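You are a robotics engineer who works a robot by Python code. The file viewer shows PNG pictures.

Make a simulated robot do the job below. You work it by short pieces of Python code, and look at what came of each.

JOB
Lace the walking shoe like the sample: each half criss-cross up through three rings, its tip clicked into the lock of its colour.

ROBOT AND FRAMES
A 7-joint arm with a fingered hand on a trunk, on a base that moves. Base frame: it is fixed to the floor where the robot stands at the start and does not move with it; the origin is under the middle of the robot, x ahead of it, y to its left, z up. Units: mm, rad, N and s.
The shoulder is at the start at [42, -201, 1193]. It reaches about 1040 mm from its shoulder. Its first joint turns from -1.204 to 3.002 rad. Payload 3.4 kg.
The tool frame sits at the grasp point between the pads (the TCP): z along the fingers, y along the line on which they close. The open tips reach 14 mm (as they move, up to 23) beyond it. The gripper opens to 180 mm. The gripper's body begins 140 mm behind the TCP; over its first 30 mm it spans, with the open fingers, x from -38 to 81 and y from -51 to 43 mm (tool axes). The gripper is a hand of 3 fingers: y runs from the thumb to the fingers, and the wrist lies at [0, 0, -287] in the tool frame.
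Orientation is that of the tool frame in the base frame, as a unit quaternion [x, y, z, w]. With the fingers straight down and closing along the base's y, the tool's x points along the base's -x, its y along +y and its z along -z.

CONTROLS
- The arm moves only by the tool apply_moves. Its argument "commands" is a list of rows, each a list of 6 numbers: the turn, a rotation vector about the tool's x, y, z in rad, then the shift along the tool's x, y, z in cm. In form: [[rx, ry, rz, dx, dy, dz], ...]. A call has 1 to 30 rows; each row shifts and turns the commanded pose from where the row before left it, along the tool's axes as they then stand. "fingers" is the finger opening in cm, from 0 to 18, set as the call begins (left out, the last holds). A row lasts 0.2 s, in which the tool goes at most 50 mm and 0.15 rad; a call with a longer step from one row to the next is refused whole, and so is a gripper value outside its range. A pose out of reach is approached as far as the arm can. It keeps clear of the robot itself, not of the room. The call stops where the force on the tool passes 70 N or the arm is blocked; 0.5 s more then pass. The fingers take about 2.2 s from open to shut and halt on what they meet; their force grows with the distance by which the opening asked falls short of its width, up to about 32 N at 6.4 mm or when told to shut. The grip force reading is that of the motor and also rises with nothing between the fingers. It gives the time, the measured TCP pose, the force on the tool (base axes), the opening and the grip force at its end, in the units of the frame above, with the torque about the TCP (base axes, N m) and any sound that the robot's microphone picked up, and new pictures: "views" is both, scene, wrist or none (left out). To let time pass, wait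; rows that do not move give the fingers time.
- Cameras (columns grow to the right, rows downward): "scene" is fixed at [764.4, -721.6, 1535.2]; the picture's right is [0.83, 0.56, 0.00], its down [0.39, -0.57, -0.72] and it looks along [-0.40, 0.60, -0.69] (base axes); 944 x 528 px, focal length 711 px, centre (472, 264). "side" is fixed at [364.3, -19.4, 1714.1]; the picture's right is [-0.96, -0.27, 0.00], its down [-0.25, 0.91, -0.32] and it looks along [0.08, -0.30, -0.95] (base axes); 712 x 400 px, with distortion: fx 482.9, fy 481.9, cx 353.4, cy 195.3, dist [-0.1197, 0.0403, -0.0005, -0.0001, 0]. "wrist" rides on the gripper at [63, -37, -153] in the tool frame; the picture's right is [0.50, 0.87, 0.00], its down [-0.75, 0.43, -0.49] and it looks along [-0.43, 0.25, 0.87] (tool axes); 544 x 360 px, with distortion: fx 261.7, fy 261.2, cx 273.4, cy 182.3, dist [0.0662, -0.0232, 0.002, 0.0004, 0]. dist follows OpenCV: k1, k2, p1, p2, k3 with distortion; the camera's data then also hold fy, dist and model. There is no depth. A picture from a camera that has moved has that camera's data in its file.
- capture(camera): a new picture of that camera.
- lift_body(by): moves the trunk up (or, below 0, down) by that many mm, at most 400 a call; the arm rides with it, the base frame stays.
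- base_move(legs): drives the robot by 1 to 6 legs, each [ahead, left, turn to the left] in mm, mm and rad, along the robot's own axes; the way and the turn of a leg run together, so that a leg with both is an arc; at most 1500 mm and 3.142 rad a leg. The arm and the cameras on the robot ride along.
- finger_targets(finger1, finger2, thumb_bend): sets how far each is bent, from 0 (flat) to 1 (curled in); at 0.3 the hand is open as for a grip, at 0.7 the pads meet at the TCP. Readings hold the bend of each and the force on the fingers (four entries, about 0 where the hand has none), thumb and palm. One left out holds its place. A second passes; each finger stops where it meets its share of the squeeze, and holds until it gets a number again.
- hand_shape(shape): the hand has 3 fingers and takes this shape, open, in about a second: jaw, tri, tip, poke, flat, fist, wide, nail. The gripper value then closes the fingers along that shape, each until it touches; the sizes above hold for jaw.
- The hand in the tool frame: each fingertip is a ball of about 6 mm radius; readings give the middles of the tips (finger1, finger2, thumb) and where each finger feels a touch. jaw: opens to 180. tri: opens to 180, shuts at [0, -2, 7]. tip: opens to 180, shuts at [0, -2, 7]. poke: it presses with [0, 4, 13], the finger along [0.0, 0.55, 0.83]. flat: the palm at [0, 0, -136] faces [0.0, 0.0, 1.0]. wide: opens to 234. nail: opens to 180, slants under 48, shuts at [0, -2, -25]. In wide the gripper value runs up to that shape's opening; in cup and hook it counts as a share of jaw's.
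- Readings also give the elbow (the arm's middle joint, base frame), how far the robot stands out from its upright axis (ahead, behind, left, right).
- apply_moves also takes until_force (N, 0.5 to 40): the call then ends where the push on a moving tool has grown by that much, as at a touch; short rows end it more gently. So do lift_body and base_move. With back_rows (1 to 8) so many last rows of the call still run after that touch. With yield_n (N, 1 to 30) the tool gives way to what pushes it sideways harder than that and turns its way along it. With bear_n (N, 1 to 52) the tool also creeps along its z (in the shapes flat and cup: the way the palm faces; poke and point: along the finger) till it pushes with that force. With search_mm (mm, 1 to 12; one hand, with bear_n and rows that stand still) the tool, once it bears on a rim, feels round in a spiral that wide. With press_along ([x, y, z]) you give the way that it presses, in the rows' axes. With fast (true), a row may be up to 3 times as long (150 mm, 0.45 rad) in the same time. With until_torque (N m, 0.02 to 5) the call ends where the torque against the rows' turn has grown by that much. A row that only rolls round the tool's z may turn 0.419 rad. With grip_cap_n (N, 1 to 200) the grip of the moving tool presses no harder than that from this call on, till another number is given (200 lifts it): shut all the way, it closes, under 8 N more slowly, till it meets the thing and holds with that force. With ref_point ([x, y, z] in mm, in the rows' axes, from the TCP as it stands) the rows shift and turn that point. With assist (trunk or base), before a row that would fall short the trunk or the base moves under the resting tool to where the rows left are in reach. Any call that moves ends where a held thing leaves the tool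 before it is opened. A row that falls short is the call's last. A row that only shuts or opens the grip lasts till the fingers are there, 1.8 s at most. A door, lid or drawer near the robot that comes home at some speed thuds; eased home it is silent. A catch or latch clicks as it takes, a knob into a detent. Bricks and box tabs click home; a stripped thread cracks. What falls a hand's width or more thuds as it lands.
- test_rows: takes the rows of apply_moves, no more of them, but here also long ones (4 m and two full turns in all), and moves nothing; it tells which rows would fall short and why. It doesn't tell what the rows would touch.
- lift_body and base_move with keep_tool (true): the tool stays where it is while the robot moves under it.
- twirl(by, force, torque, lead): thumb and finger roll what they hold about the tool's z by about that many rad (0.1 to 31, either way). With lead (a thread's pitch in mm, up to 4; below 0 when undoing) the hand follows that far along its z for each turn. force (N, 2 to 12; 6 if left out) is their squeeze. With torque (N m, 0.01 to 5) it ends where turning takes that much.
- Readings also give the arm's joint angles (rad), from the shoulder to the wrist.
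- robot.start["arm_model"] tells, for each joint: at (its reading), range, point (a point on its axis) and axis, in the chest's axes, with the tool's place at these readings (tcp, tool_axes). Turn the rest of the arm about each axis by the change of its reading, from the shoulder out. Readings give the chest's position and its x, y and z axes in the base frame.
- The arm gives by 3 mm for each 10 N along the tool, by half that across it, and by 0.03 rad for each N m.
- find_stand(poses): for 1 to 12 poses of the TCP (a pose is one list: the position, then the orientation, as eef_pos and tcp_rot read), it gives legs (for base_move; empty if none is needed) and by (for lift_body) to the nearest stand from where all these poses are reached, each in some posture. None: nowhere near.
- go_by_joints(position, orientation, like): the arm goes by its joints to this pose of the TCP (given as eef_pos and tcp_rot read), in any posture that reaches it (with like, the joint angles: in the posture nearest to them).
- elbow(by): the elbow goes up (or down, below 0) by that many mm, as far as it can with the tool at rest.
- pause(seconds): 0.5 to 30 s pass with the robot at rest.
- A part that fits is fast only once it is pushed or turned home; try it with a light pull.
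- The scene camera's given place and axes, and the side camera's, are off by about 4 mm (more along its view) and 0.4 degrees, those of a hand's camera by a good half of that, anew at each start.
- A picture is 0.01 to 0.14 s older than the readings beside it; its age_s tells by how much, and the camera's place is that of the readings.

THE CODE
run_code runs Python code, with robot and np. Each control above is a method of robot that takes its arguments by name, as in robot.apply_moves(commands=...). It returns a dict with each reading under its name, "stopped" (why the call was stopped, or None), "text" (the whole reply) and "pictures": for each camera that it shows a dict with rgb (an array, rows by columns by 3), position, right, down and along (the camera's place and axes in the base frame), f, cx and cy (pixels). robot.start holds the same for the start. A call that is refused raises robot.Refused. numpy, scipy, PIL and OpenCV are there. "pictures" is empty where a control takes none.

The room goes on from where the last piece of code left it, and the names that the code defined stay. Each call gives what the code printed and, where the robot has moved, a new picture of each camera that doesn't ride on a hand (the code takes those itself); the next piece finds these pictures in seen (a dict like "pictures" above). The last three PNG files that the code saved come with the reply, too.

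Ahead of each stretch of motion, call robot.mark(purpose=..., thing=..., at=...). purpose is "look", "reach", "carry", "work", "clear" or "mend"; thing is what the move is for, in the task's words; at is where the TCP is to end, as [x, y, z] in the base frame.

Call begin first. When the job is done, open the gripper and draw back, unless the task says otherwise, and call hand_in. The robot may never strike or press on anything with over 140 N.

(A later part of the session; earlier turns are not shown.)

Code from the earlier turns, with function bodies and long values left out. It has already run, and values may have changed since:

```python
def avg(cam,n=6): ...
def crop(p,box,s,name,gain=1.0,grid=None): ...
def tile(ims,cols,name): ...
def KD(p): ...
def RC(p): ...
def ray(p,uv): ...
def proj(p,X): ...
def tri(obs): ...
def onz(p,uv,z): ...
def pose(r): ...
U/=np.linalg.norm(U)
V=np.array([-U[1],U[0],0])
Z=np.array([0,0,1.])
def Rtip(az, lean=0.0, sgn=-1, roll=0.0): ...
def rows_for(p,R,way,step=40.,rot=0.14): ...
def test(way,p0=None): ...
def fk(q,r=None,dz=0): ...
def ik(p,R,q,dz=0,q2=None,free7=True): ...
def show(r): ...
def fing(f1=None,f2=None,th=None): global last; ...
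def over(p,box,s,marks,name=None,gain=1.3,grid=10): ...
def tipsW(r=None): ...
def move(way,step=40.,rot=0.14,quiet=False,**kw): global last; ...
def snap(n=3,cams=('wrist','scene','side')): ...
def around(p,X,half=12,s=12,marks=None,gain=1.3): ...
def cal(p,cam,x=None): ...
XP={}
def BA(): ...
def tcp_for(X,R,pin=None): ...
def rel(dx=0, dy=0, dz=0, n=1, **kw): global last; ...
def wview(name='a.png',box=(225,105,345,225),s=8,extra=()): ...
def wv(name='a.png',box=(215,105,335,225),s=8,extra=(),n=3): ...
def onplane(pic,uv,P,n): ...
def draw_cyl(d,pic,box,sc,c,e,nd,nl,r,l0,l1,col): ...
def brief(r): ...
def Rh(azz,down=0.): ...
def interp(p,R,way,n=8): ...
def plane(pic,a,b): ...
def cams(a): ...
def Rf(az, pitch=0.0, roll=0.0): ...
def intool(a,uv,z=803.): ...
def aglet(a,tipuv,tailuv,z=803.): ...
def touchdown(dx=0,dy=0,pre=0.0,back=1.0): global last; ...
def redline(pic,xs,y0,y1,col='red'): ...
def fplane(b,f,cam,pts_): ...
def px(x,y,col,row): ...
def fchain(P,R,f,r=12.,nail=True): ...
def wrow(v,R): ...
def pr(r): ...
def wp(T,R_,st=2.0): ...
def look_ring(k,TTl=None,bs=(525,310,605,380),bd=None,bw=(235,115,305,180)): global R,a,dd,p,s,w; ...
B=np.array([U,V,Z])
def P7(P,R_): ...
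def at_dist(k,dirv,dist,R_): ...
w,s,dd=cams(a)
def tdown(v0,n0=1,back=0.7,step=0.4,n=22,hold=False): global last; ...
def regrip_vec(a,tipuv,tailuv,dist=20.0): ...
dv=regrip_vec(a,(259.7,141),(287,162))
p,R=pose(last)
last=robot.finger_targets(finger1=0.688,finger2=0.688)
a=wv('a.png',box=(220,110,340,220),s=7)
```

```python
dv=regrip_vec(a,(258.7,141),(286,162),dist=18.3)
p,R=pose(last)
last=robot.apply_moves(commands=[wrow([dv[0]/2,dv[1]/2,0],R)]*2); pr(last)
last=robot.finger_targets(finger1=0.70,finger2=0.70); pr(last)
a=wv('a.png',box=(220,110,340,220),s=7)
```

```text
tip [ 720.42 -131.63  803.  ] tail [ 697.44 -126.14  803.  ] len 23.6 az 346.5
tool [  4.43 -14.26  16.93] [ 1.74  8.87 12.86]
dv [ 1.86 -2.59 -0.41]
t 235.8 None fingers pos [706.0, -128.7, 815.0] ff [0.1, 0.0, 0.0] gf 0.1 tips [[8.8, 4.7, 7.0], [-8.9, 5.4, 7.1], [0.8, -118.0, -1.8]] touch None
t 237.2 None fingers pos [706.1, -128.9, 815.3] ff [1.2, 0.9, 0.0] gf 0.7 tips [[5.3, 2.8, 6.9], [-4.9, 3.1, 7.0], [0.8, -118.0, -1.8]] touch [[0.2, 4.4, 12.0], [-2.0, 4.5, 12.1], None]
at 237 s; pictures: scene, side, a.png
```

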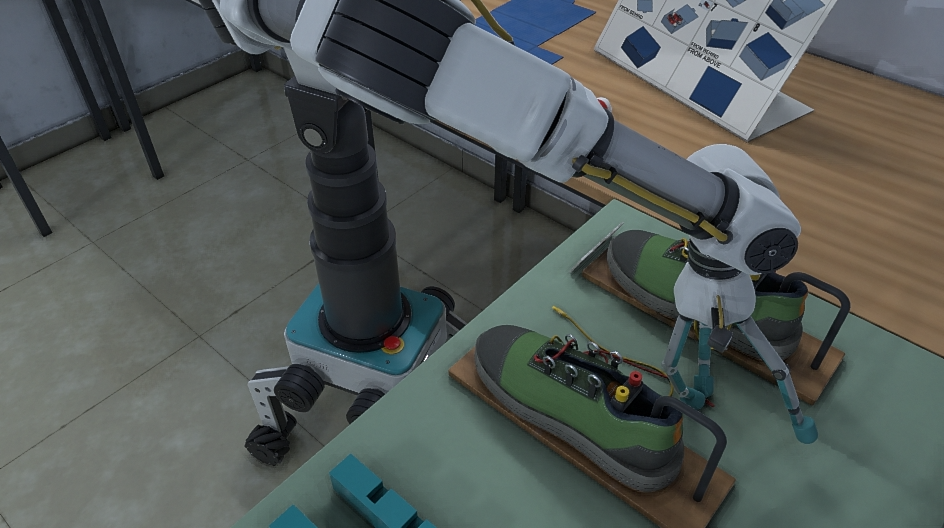

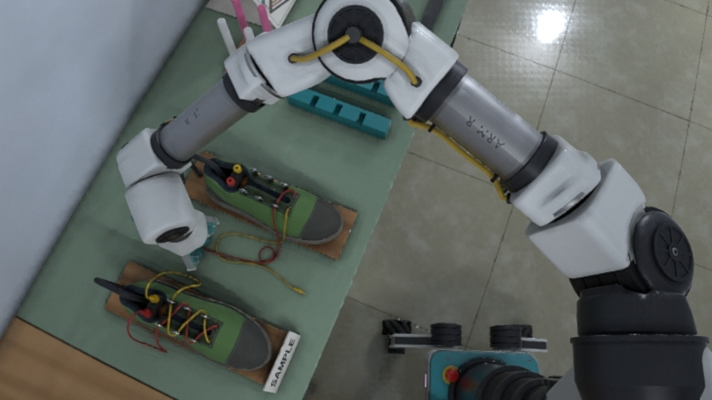

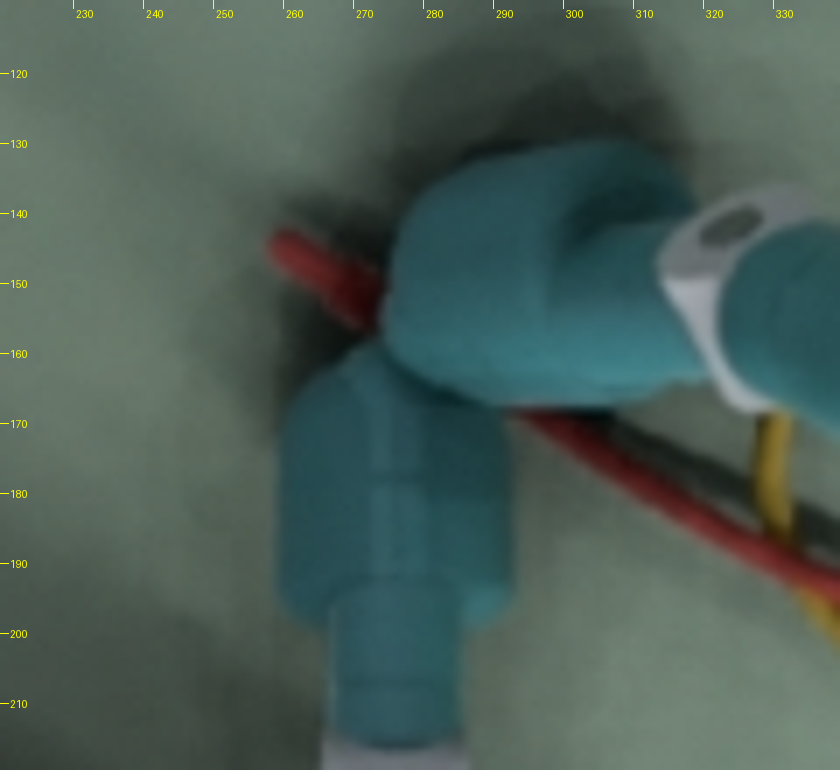

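```python
last=robot.finger_targets(finger1=0.728,finger2=0.728); pr(last)
if min(last['finger forces'][:2])>1.5:
    p,R=pose(last)
    robot.mark(purpose='carry',thing='red lace tip to second right ring',at=[float(x) for x in np.array(XP['R2'])+V*19+Z*14])
    last=robot.apply_moves(commands=[wrow([0,0,5],R)]*3); pr(last)
a=wv('a.png',box=(220,110,340,220),s=7)
```

```text
t 238.2 None fingers pos [706.1, -128.9, 815.0] ff [4.1, 4.1, 0.0] gf 4.3 tips [[4.7, 3.0, 5.7], [-5.1, 1.2, 5.8], [0.8, -118.0, -1.8]] touch [[0.9, 3.4, 11.1], [-1.8, 2.6, 11.6], None]
t 239.2 None fingers pos [706.3, -129.6, 829.8] ff [4.1, 4.0, 0.0] gf 4.7 tips [[4.7, 3.0, 5.7], [-5.1, 1.2, 5.8], [0.8, -118.0, -1.8]] touch [[1.1, 3.6, 12.0], [-1.9, 2.7, 10.9], None]
at 239 s; pictures: scene, side, a.png
```

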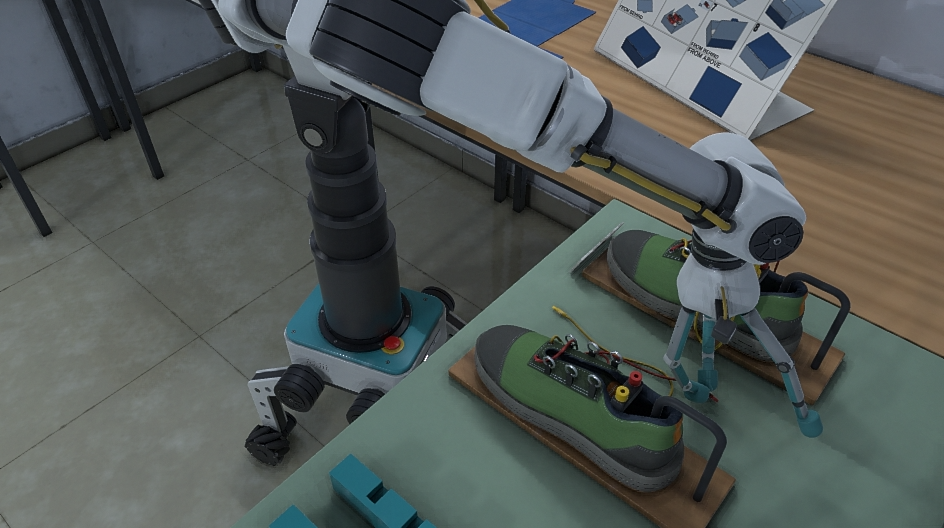

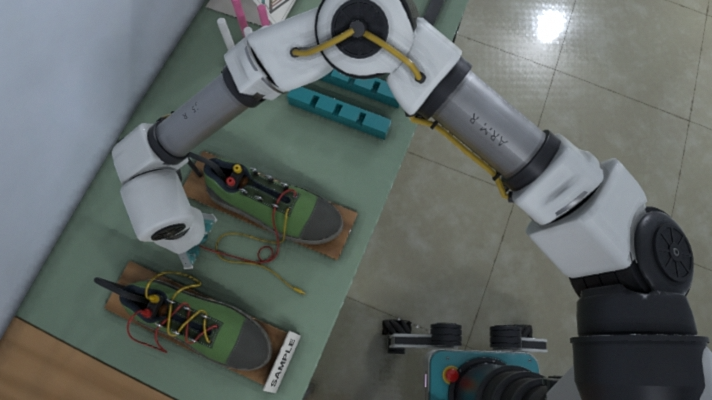

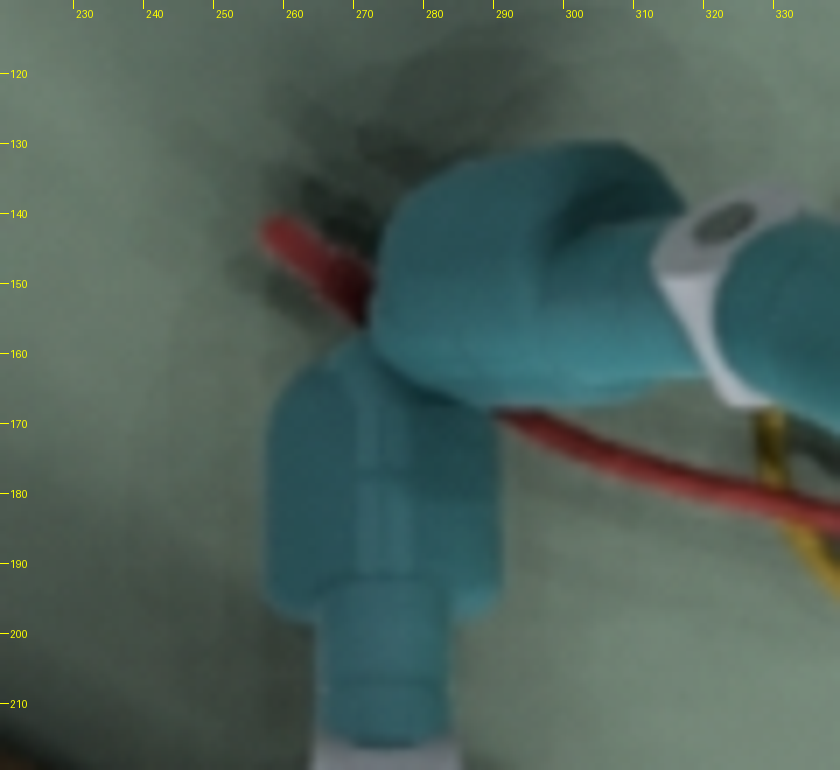

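```python
R2=np.array(XP['R2']); L2=np.array(XP['L2']); L3=np.array(XP['L3']); R1p=np.array(XP['R1']); R3=np.array(XP['R3'])
TT=np.array([0.5,-14.5,16.5])
Rin=Rtip(-97,4)
Pend=R2+V*6-U*12+Z*12-Rin@TT; print(Pend)
way=[(np.array([670,-132,885.]),Rtip(-10,10),25),(np.array([600,-140,940.]),Rtip(-28,10),25),(np.array([572,-165,957.]),Rtip(-65,8),20),(np.array([574,-200,950.]),Rtip(-92,5),15),(Pend,Rin,12)]
test(way)
move(way); pr(last)
look_ring('R2',TT)
```

```text
[ 575.66 -241.04  942.34]
every row is in reach
fingertips at the last pose, as now bent (base frame): [[572.0, -239.0, 938.0], [580.0, -241.0, 938.0], [561.0, -357.0, 955.0]]
t 243.8 stop None pos [575.4, -239.7, 943.8] F [-0.1, 0.7, 0.5] T [-0.01, 0.0, 0.03]
 bend [0.71, 0.71, 0.17] ff [4.2, 4.4, 0.1, 0.0, 0.0, 0.1] tips [[4.7, 3.0, 5.7], [-5.1, 1.2, 5.8], [0.8, -118.0, -1.8]] w 105.5 gf 4.1
 q [-0.634, 2.229, 0.426, 1.7, -1.157, 1.211, 2.334] elbow [324.9, -438.0, 1366.4]
  touch [[1.1, 2.8, 10.6], [-1.7, 3.0, 11.3], None]
  joints allow a turn about the tool's z of [0.873, -5.411]
  err [-0.26  1.34  1.46] [-0.02  0.09 -0.23]
t 243.8 None fingers pos [575.4, -239.7, 943.8] ff [4.2, 4.4, 0.1] gf 4.1 tips [[4.7, 3.0, 5.7], [-5.1, 1.2, 5.8], [0.8, -118.0, -1.8]] touch [[1.1, 2.8, 10.6], [-1.7, 3.0, 11.3], None]
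tip-ring (U,V,Z) [-12.51   7.29  13.46]
at 244 s; pictures: scene, side, a.png
```

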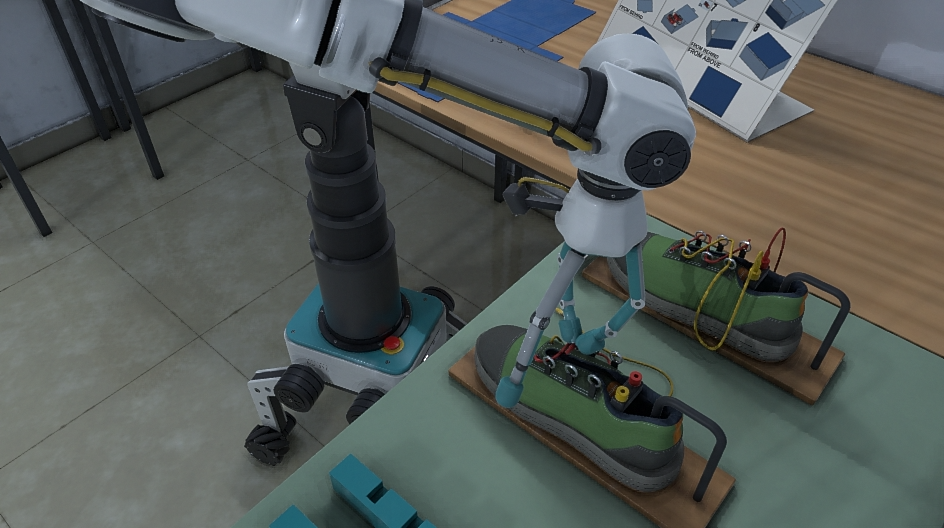

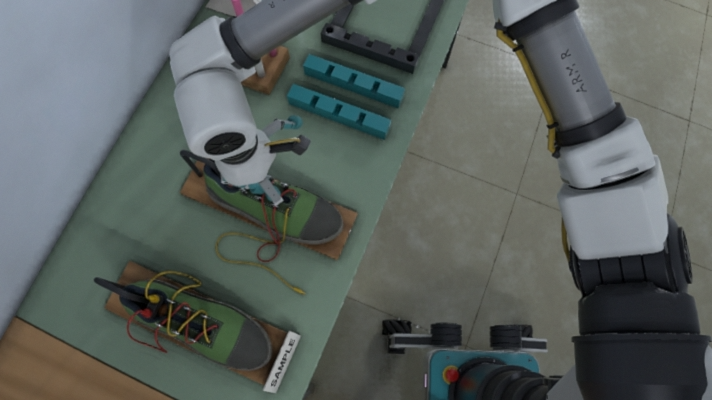

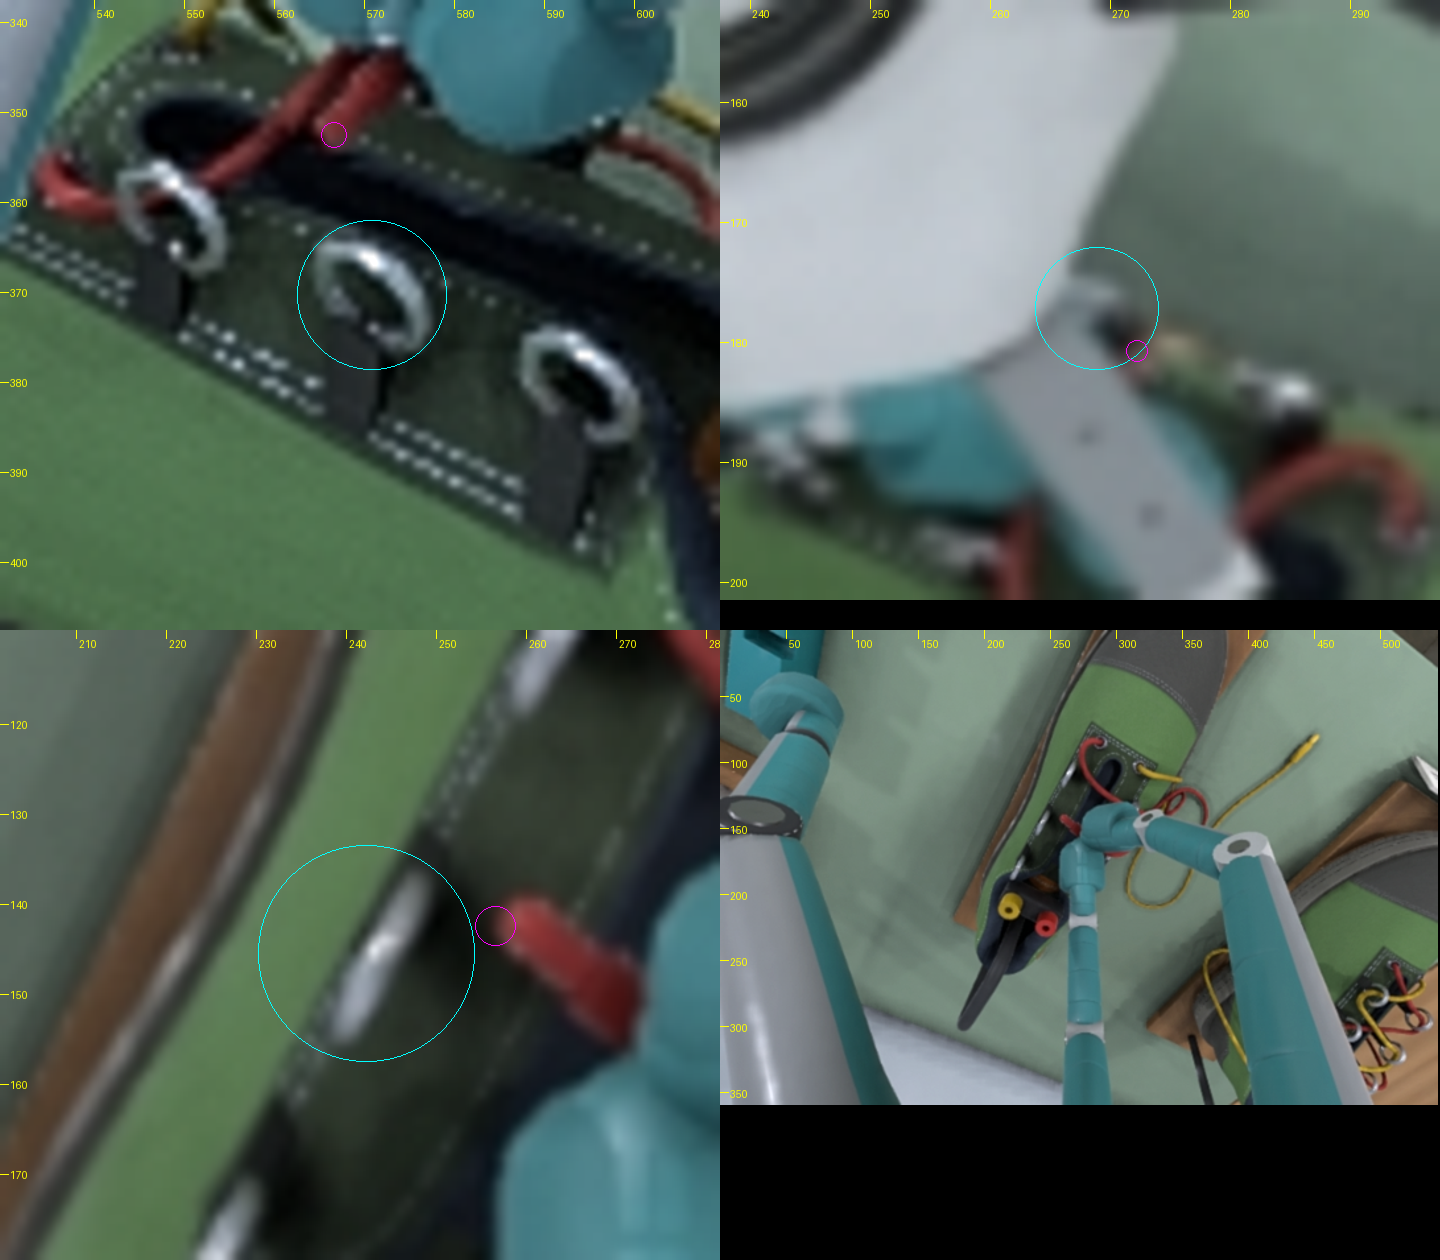

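```python
X,res=tri([(w,(258,140.3)),(s,(565.3,352.3))]); print(R.T@(X-p),res)
Xr,res=tri([(w,(243.3,145.3)),(s,(570.9,370.3))]); print(B@(Xr-R2),res)
print('ring - tip',B@(Xr-X), B@(onz(w,(243.3,145.3),R2[2])-X))
crop(a['side'],(220,170,320,280),8,'b.png',1.4,10);
```

```text
[  2.04 -14.3   17.55] [array([-0.06, -0.17]), array([ 0.11, -0.03])]
[-0.22  0.64 -0.84] [array([-0.02, -0.05]), array([ 0.04, -0.01])]
ring - tip [ 13.83  -6.78 -13.24] [ 13.53  -6.77 -12.4 ]
at 244 s; pictures: b.png
```

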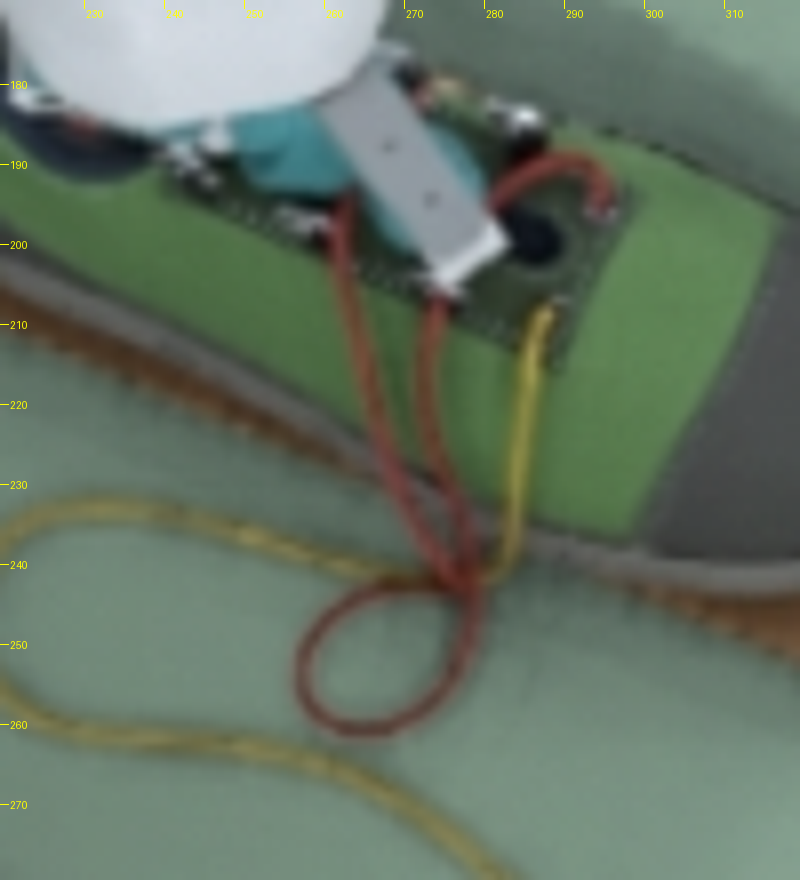

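```python
TT=R.T@(X-p); T0=X
def wp(T,R_,st=2.0): return (T-R_@TT,R_,st)
T1=Xr+V*3.0-U*0.5+Z*0.0
way=[wp(T0-Z*9+U*2,Rtip(-97,5),5),wp(T1,Rtip(-97,7),4)]
move(way,until_force=2.0); pr(last)
look_ring('R2',TT)
```

```text
t 245.8 stop None pos [587.8, -245.5, 930.4] F [0.1, -0.2, 0.4] T [-0.01, -0.02, 0.0]
 bend [0.71, 0.71, 0.17] ff [4.3, 4.3, 0.1, 0.0, 0.0, 0.1] tips [[4.7, 3.0, 5.7], [-5.1, 1.2, 5.8], [0.8, -118.0, -1.8]] w 105.5 gf 4.4
 q [-0.688, 2.286, 0.422, 1.653, -1.161, 1.197, 2.332] elbow [342.0, -417.6, 1366.8]
  touch [[0.8, 2.7, 11.0], [-1.8, 2.4, 11.2], None]
  joints allow a turn about the tool's z of [0.873, -5.411]
  err [-0.38 -1.27  0.67] [-0.01 -0.09 -0.12]
t 245.8 None fingers pos [587.8, -245.5, 930.4] ff [4.3, 4.3, 0.1] gf 4.4 tips [[4.7, 3.0, 5.7], [-5.1, 1.2, 5.8], [0.8, -118.0, -1.8]] touch [[0.8, 2.7, 11.0], [-1.8, 2.4, 11.2], None]
tip-ring (U,V,Z) [-0.95  2.34 -0.18]
at 246 s; pictures: scene, side, a.png
```

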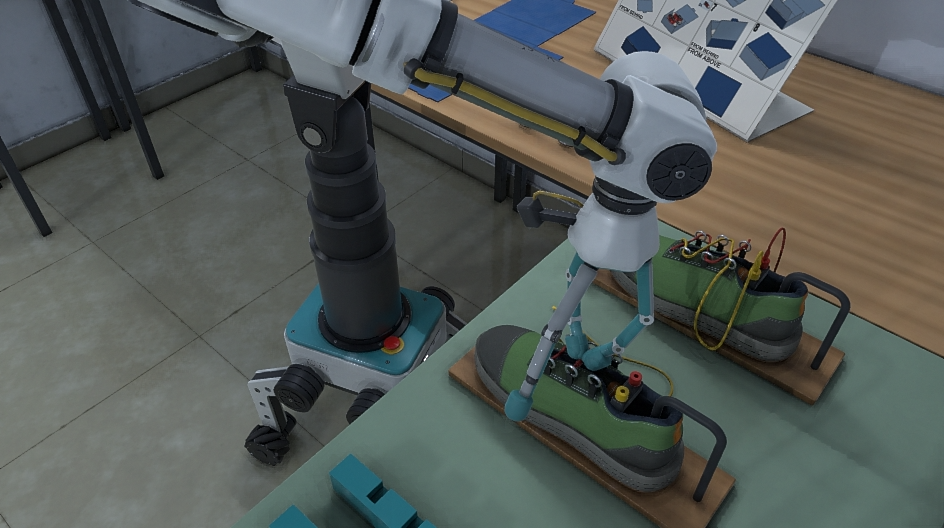

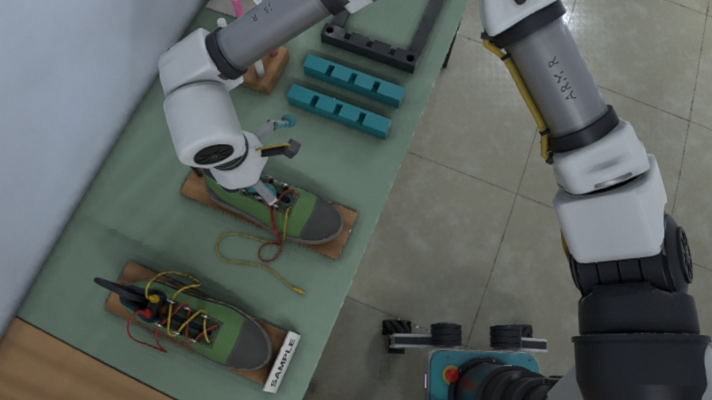

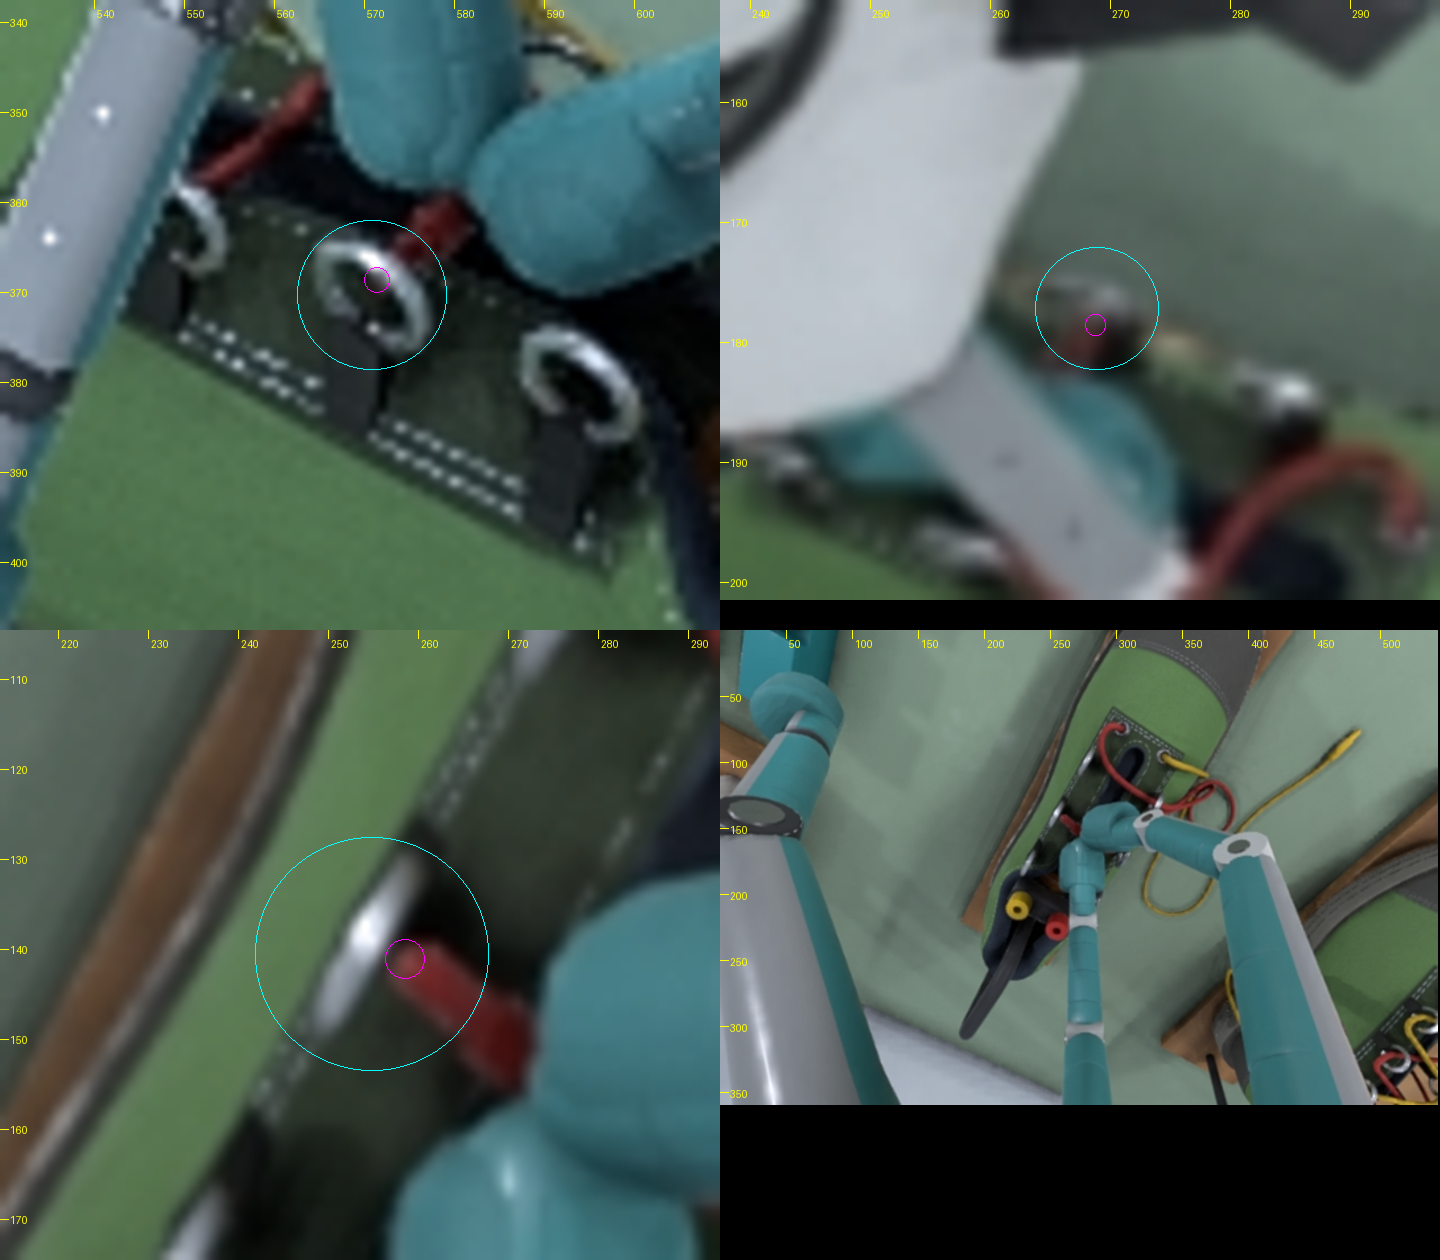

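```python
p,R=pose(last); T1=p+R@TT
robot.mark(purpose='work',thing='red lace tip through second right ring',at=[float(x) for x in p-V*12])
way=[wp(T1-V*4.5,Rtip(-97,11),2.5),wp(T1-V*9.5-Z*0.3,Rtip(-97,15),2.5),wp(T1-V*17.5-Z*0.6,Rtip(-97,15),0.8)]
move(way,rot=0.06,until_force=1.2); pr(last); print(last['force'])
print([B@(t-R2) for t in tipsW()[:2]])
look_ring('R2',TT)
```

```text
t 249.4 stop stopped in row 15: the force on the tool changed by as much as was asked; the commanded pose now lies on the row's line, as far along as the tool got pos [586.2, -258.1, 926.9] F [1.0, 1.7, 0.3] T [-0.03, 0.04, 0.01]
 bend [0.71, 0.7, 0.17] ff [4.0, 4.4, 0.0, 0.0, 0.0, 0.1] tips [[4.2, 3.6, 6.6], [-5.0, 1.8, 5.6], [0.8, -118.0, -1.8]] w 106.1 gf 4.4
 q [-0.71, 2.37, 0.405, 1.641, -1.201, 1.246, 2.386] elbow [354.3, -388.5, 1377.4]
  touch [[1.3, 4.0, 10.1], [-3.1, 3.3, 10.2], None]
  joints allow a turn about the tool's z of [0.698, -5.411]
  stopped in row 15 the force on the tool changed by as much as was asked; the commanded pose now lies on the row's line, as far along as the tool got
  err [ 0.31  2.76 -0.47] [0.27 0.11 0.04]
t 249.4 stopped in row 15: the force on the tool changed by as much as was asked; the commanded pose now lies on the row's line, as far along as the tool got fingers pos [586.2, -258.1, 926.9] ff [4.0, 4.4, 0.0] gf 4.4 tips [[4.2, 3.6, 6.6], [-5.0, 1.8, 5.6], [0.8, -118.0, -1.8]] touch [[1.3, 4.0, 10.1], [-3.1, 3.3, 10.2], None]
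[1.0, 1.7, 0.3]
[array([-3.18,  7.77,  4.72]), array([6.03, 6.3 , 6.12])]
tip-ring (U,V,Z) [ -1.   -12.33  -1.32]
at 249 s; pictures: scene, side, a.png
```

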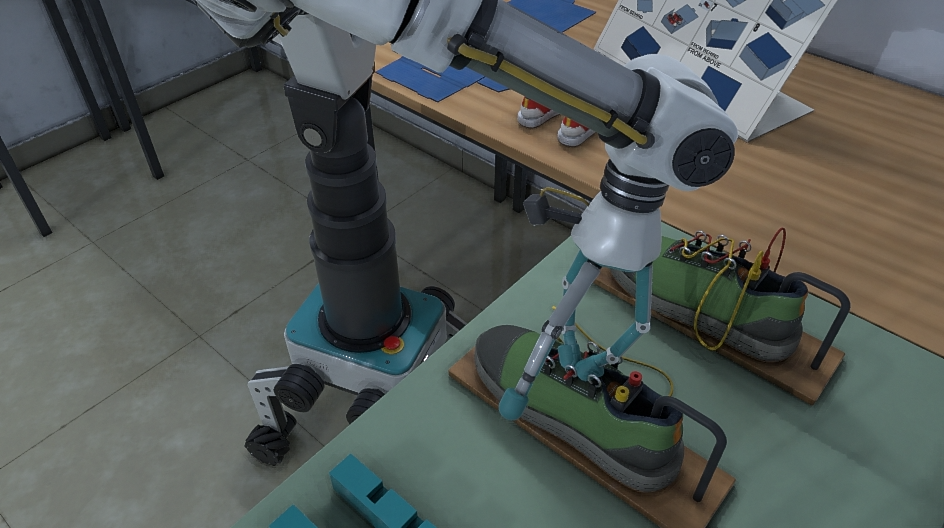

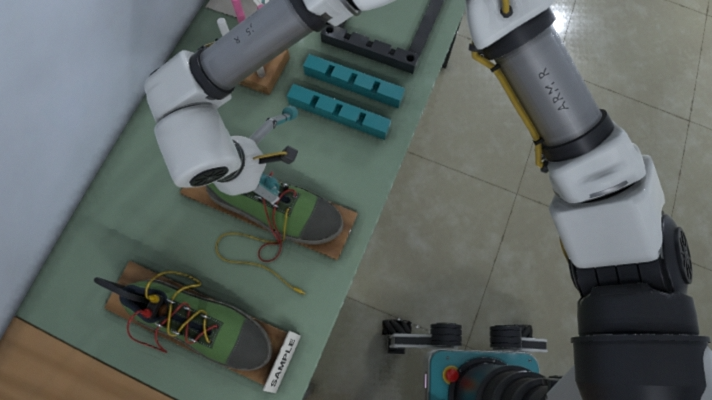

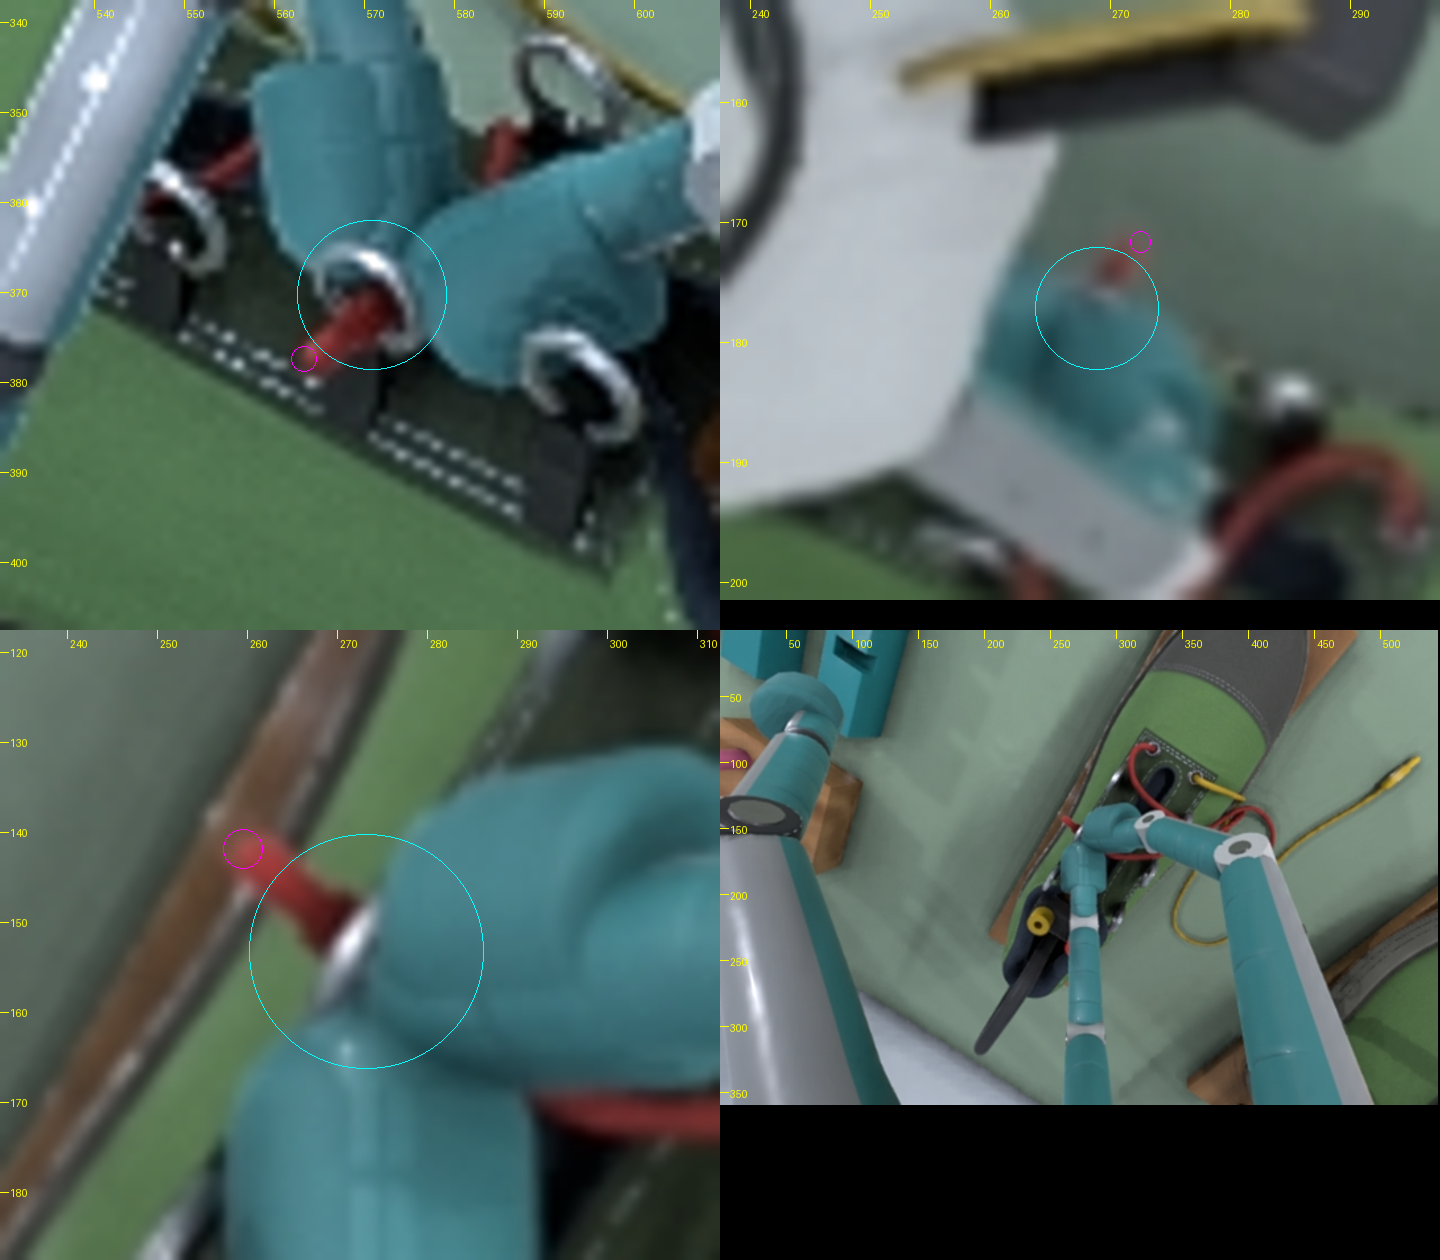

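```python
last=robot.finger_targets(finger1=0.693,finger2=0.693); pr(last)
p,R=pose(last)
last=robot.apply_moves(commands=[wrow(V*3.3+Z*0.4,R)]*3); pr(last)
look_ring('R2')
```

```text
t 250.5 None fingers pos [586.2, -257.9, 927.0] ff [0.1, 0.0, 0.1] gf 0.1 tips [[6.8, 5.6, 7.4], [-7.6, 4.0, 7.1], [0.8, -118.0, -1.8]] touch None
t 251.8 None fingers pos [587.7, -249.7, 928.2] ff [0.1, 0.0, 0.0] gf 0.1 tips [[6.8, 5.6, 7.4], [-7.6, 4.0, 7.1], [0.8, -118.0, -1.8]] touch None
at 252 s; pictures: scene, side, a.png
```

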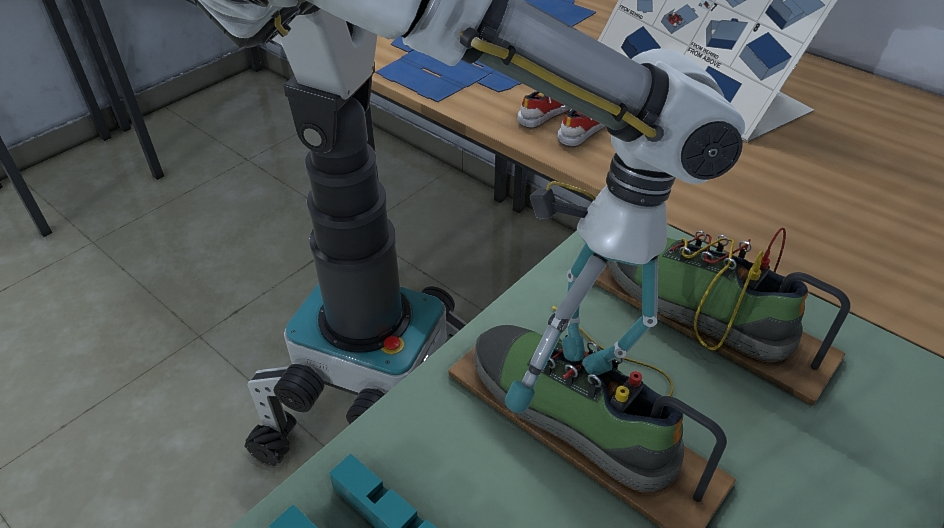

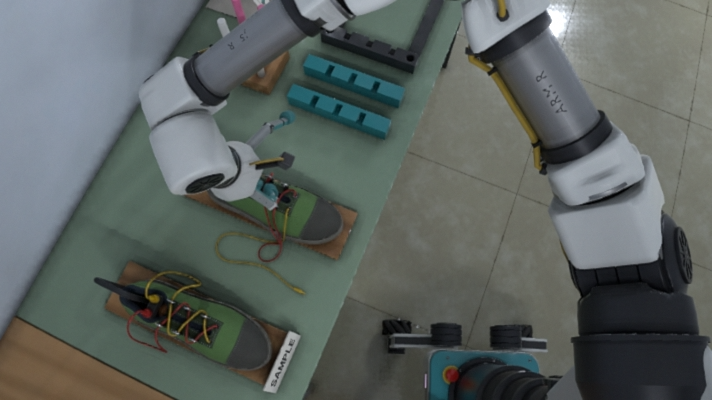

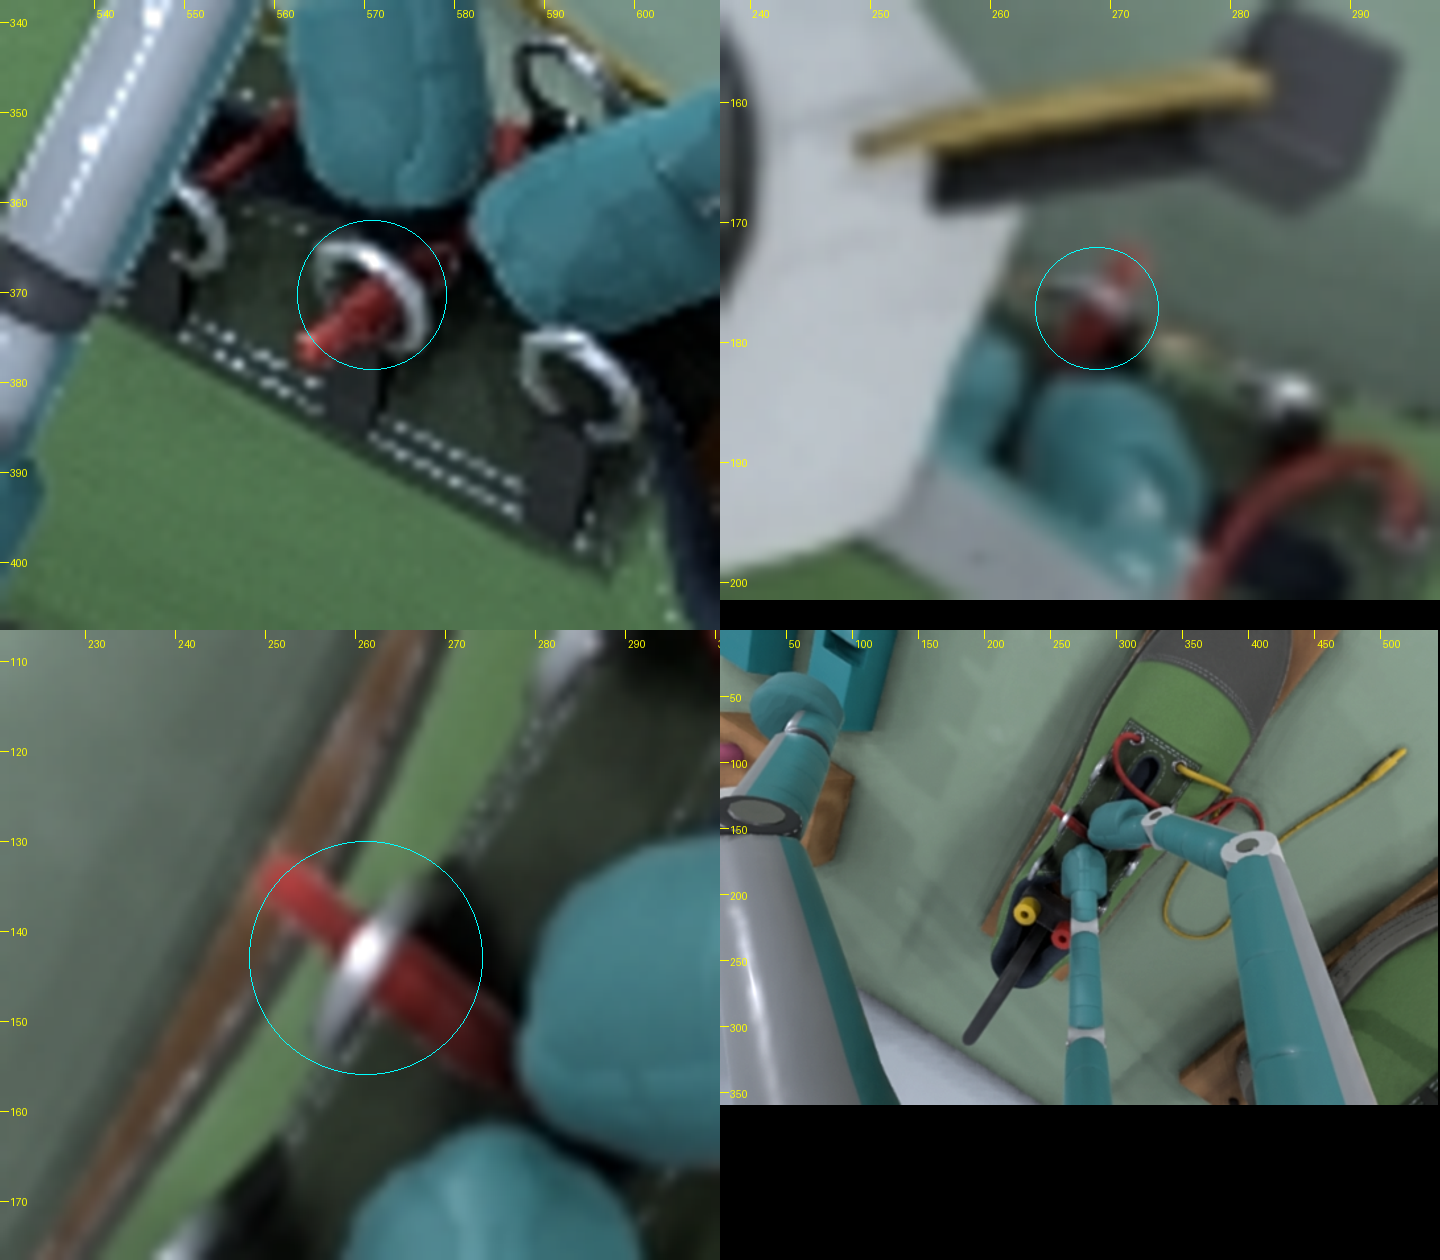

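```python
def nudge(k,sg,back=16.3,end=12.2,zrel=8.4,du=0.):
    # sg=+1: the tip points to +V
    global last
    K=np.array(XP[k]); p,R=pose(last); c=B@(p-K); print('tcp rel',c)
    vnow=-sg*c[1]
    if back-vnow>0.7:
        last=robot.apply_moves(commands=[wrow(-sg*V*(back-vnow)+U*du,R)]); pr(last)
    last=robot.finger_targets(finger1=0.73,finger2=0.73); pr(last)
    dz=c[2]-zrel; n=int(np.ceil(dz/0.8))
    last=robot.apply_moves(commands=[wrow(-Z*dz/n,R)]*n+[wrow(Z*0.01,R)],until_force=1.0); pr(last)
    if last['stopped']:
        last=robot.apply_moves(commands=[wrow(Z*0.8,R)]); pr(last)
    d=max(back,vnow)-end
    last=robot.apply_moves(commands=[wrow(sg*V*d/5,R)]*5,until_force=1.5); pr(last)
    print('tcp rel',B@(pose(last)[0]-K))
nudge('R2',-1)
look_ring('R2')
```

```text
tcp rel [ 1.5 14.5 13.3]
t 252.5 None fingers pos [587.7, -248.4, 928.4] ff [0.1, 0.0, 0.0] gf 0.1 tips [[6.8, 5.6, 7.4], [-7.6, 4.0, 7.1], [0.8, -118.0, -1.8]] touch None
t 253.4 None fingers pos [587.8, -248.0, 927.9] ff [0.0, 0.1, 0.0] gf 0.0 tips [[5.1, 0.5, 6.1], [-6.2, 1.4, 6.5], [0.8, -118.0, -1.8]] touch None
t 255.3 None fingers pos [588.8, -246.2, 923.4] ff [0.0, 0.1, 0.0] gf 0.0 tips [[5.1, 0.5, 6.1], [-6.2, 1.4, 6.5], [0.8, -118.0, -1.8]] touch None
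t 256.6 None fingers pos [587.9, -250.6, 923.6] ff [0.0, 0.1, 0.1] gf 0.1 tips [[5.1, 0.5, 6.1], [-6.2, 1.4, 6.5], [0.8, -118.0, -1.8]] touch None
tcp rel [ 1.81 13.63  8.7 ]
at 257 s; pictures: scene, side, a.png
```

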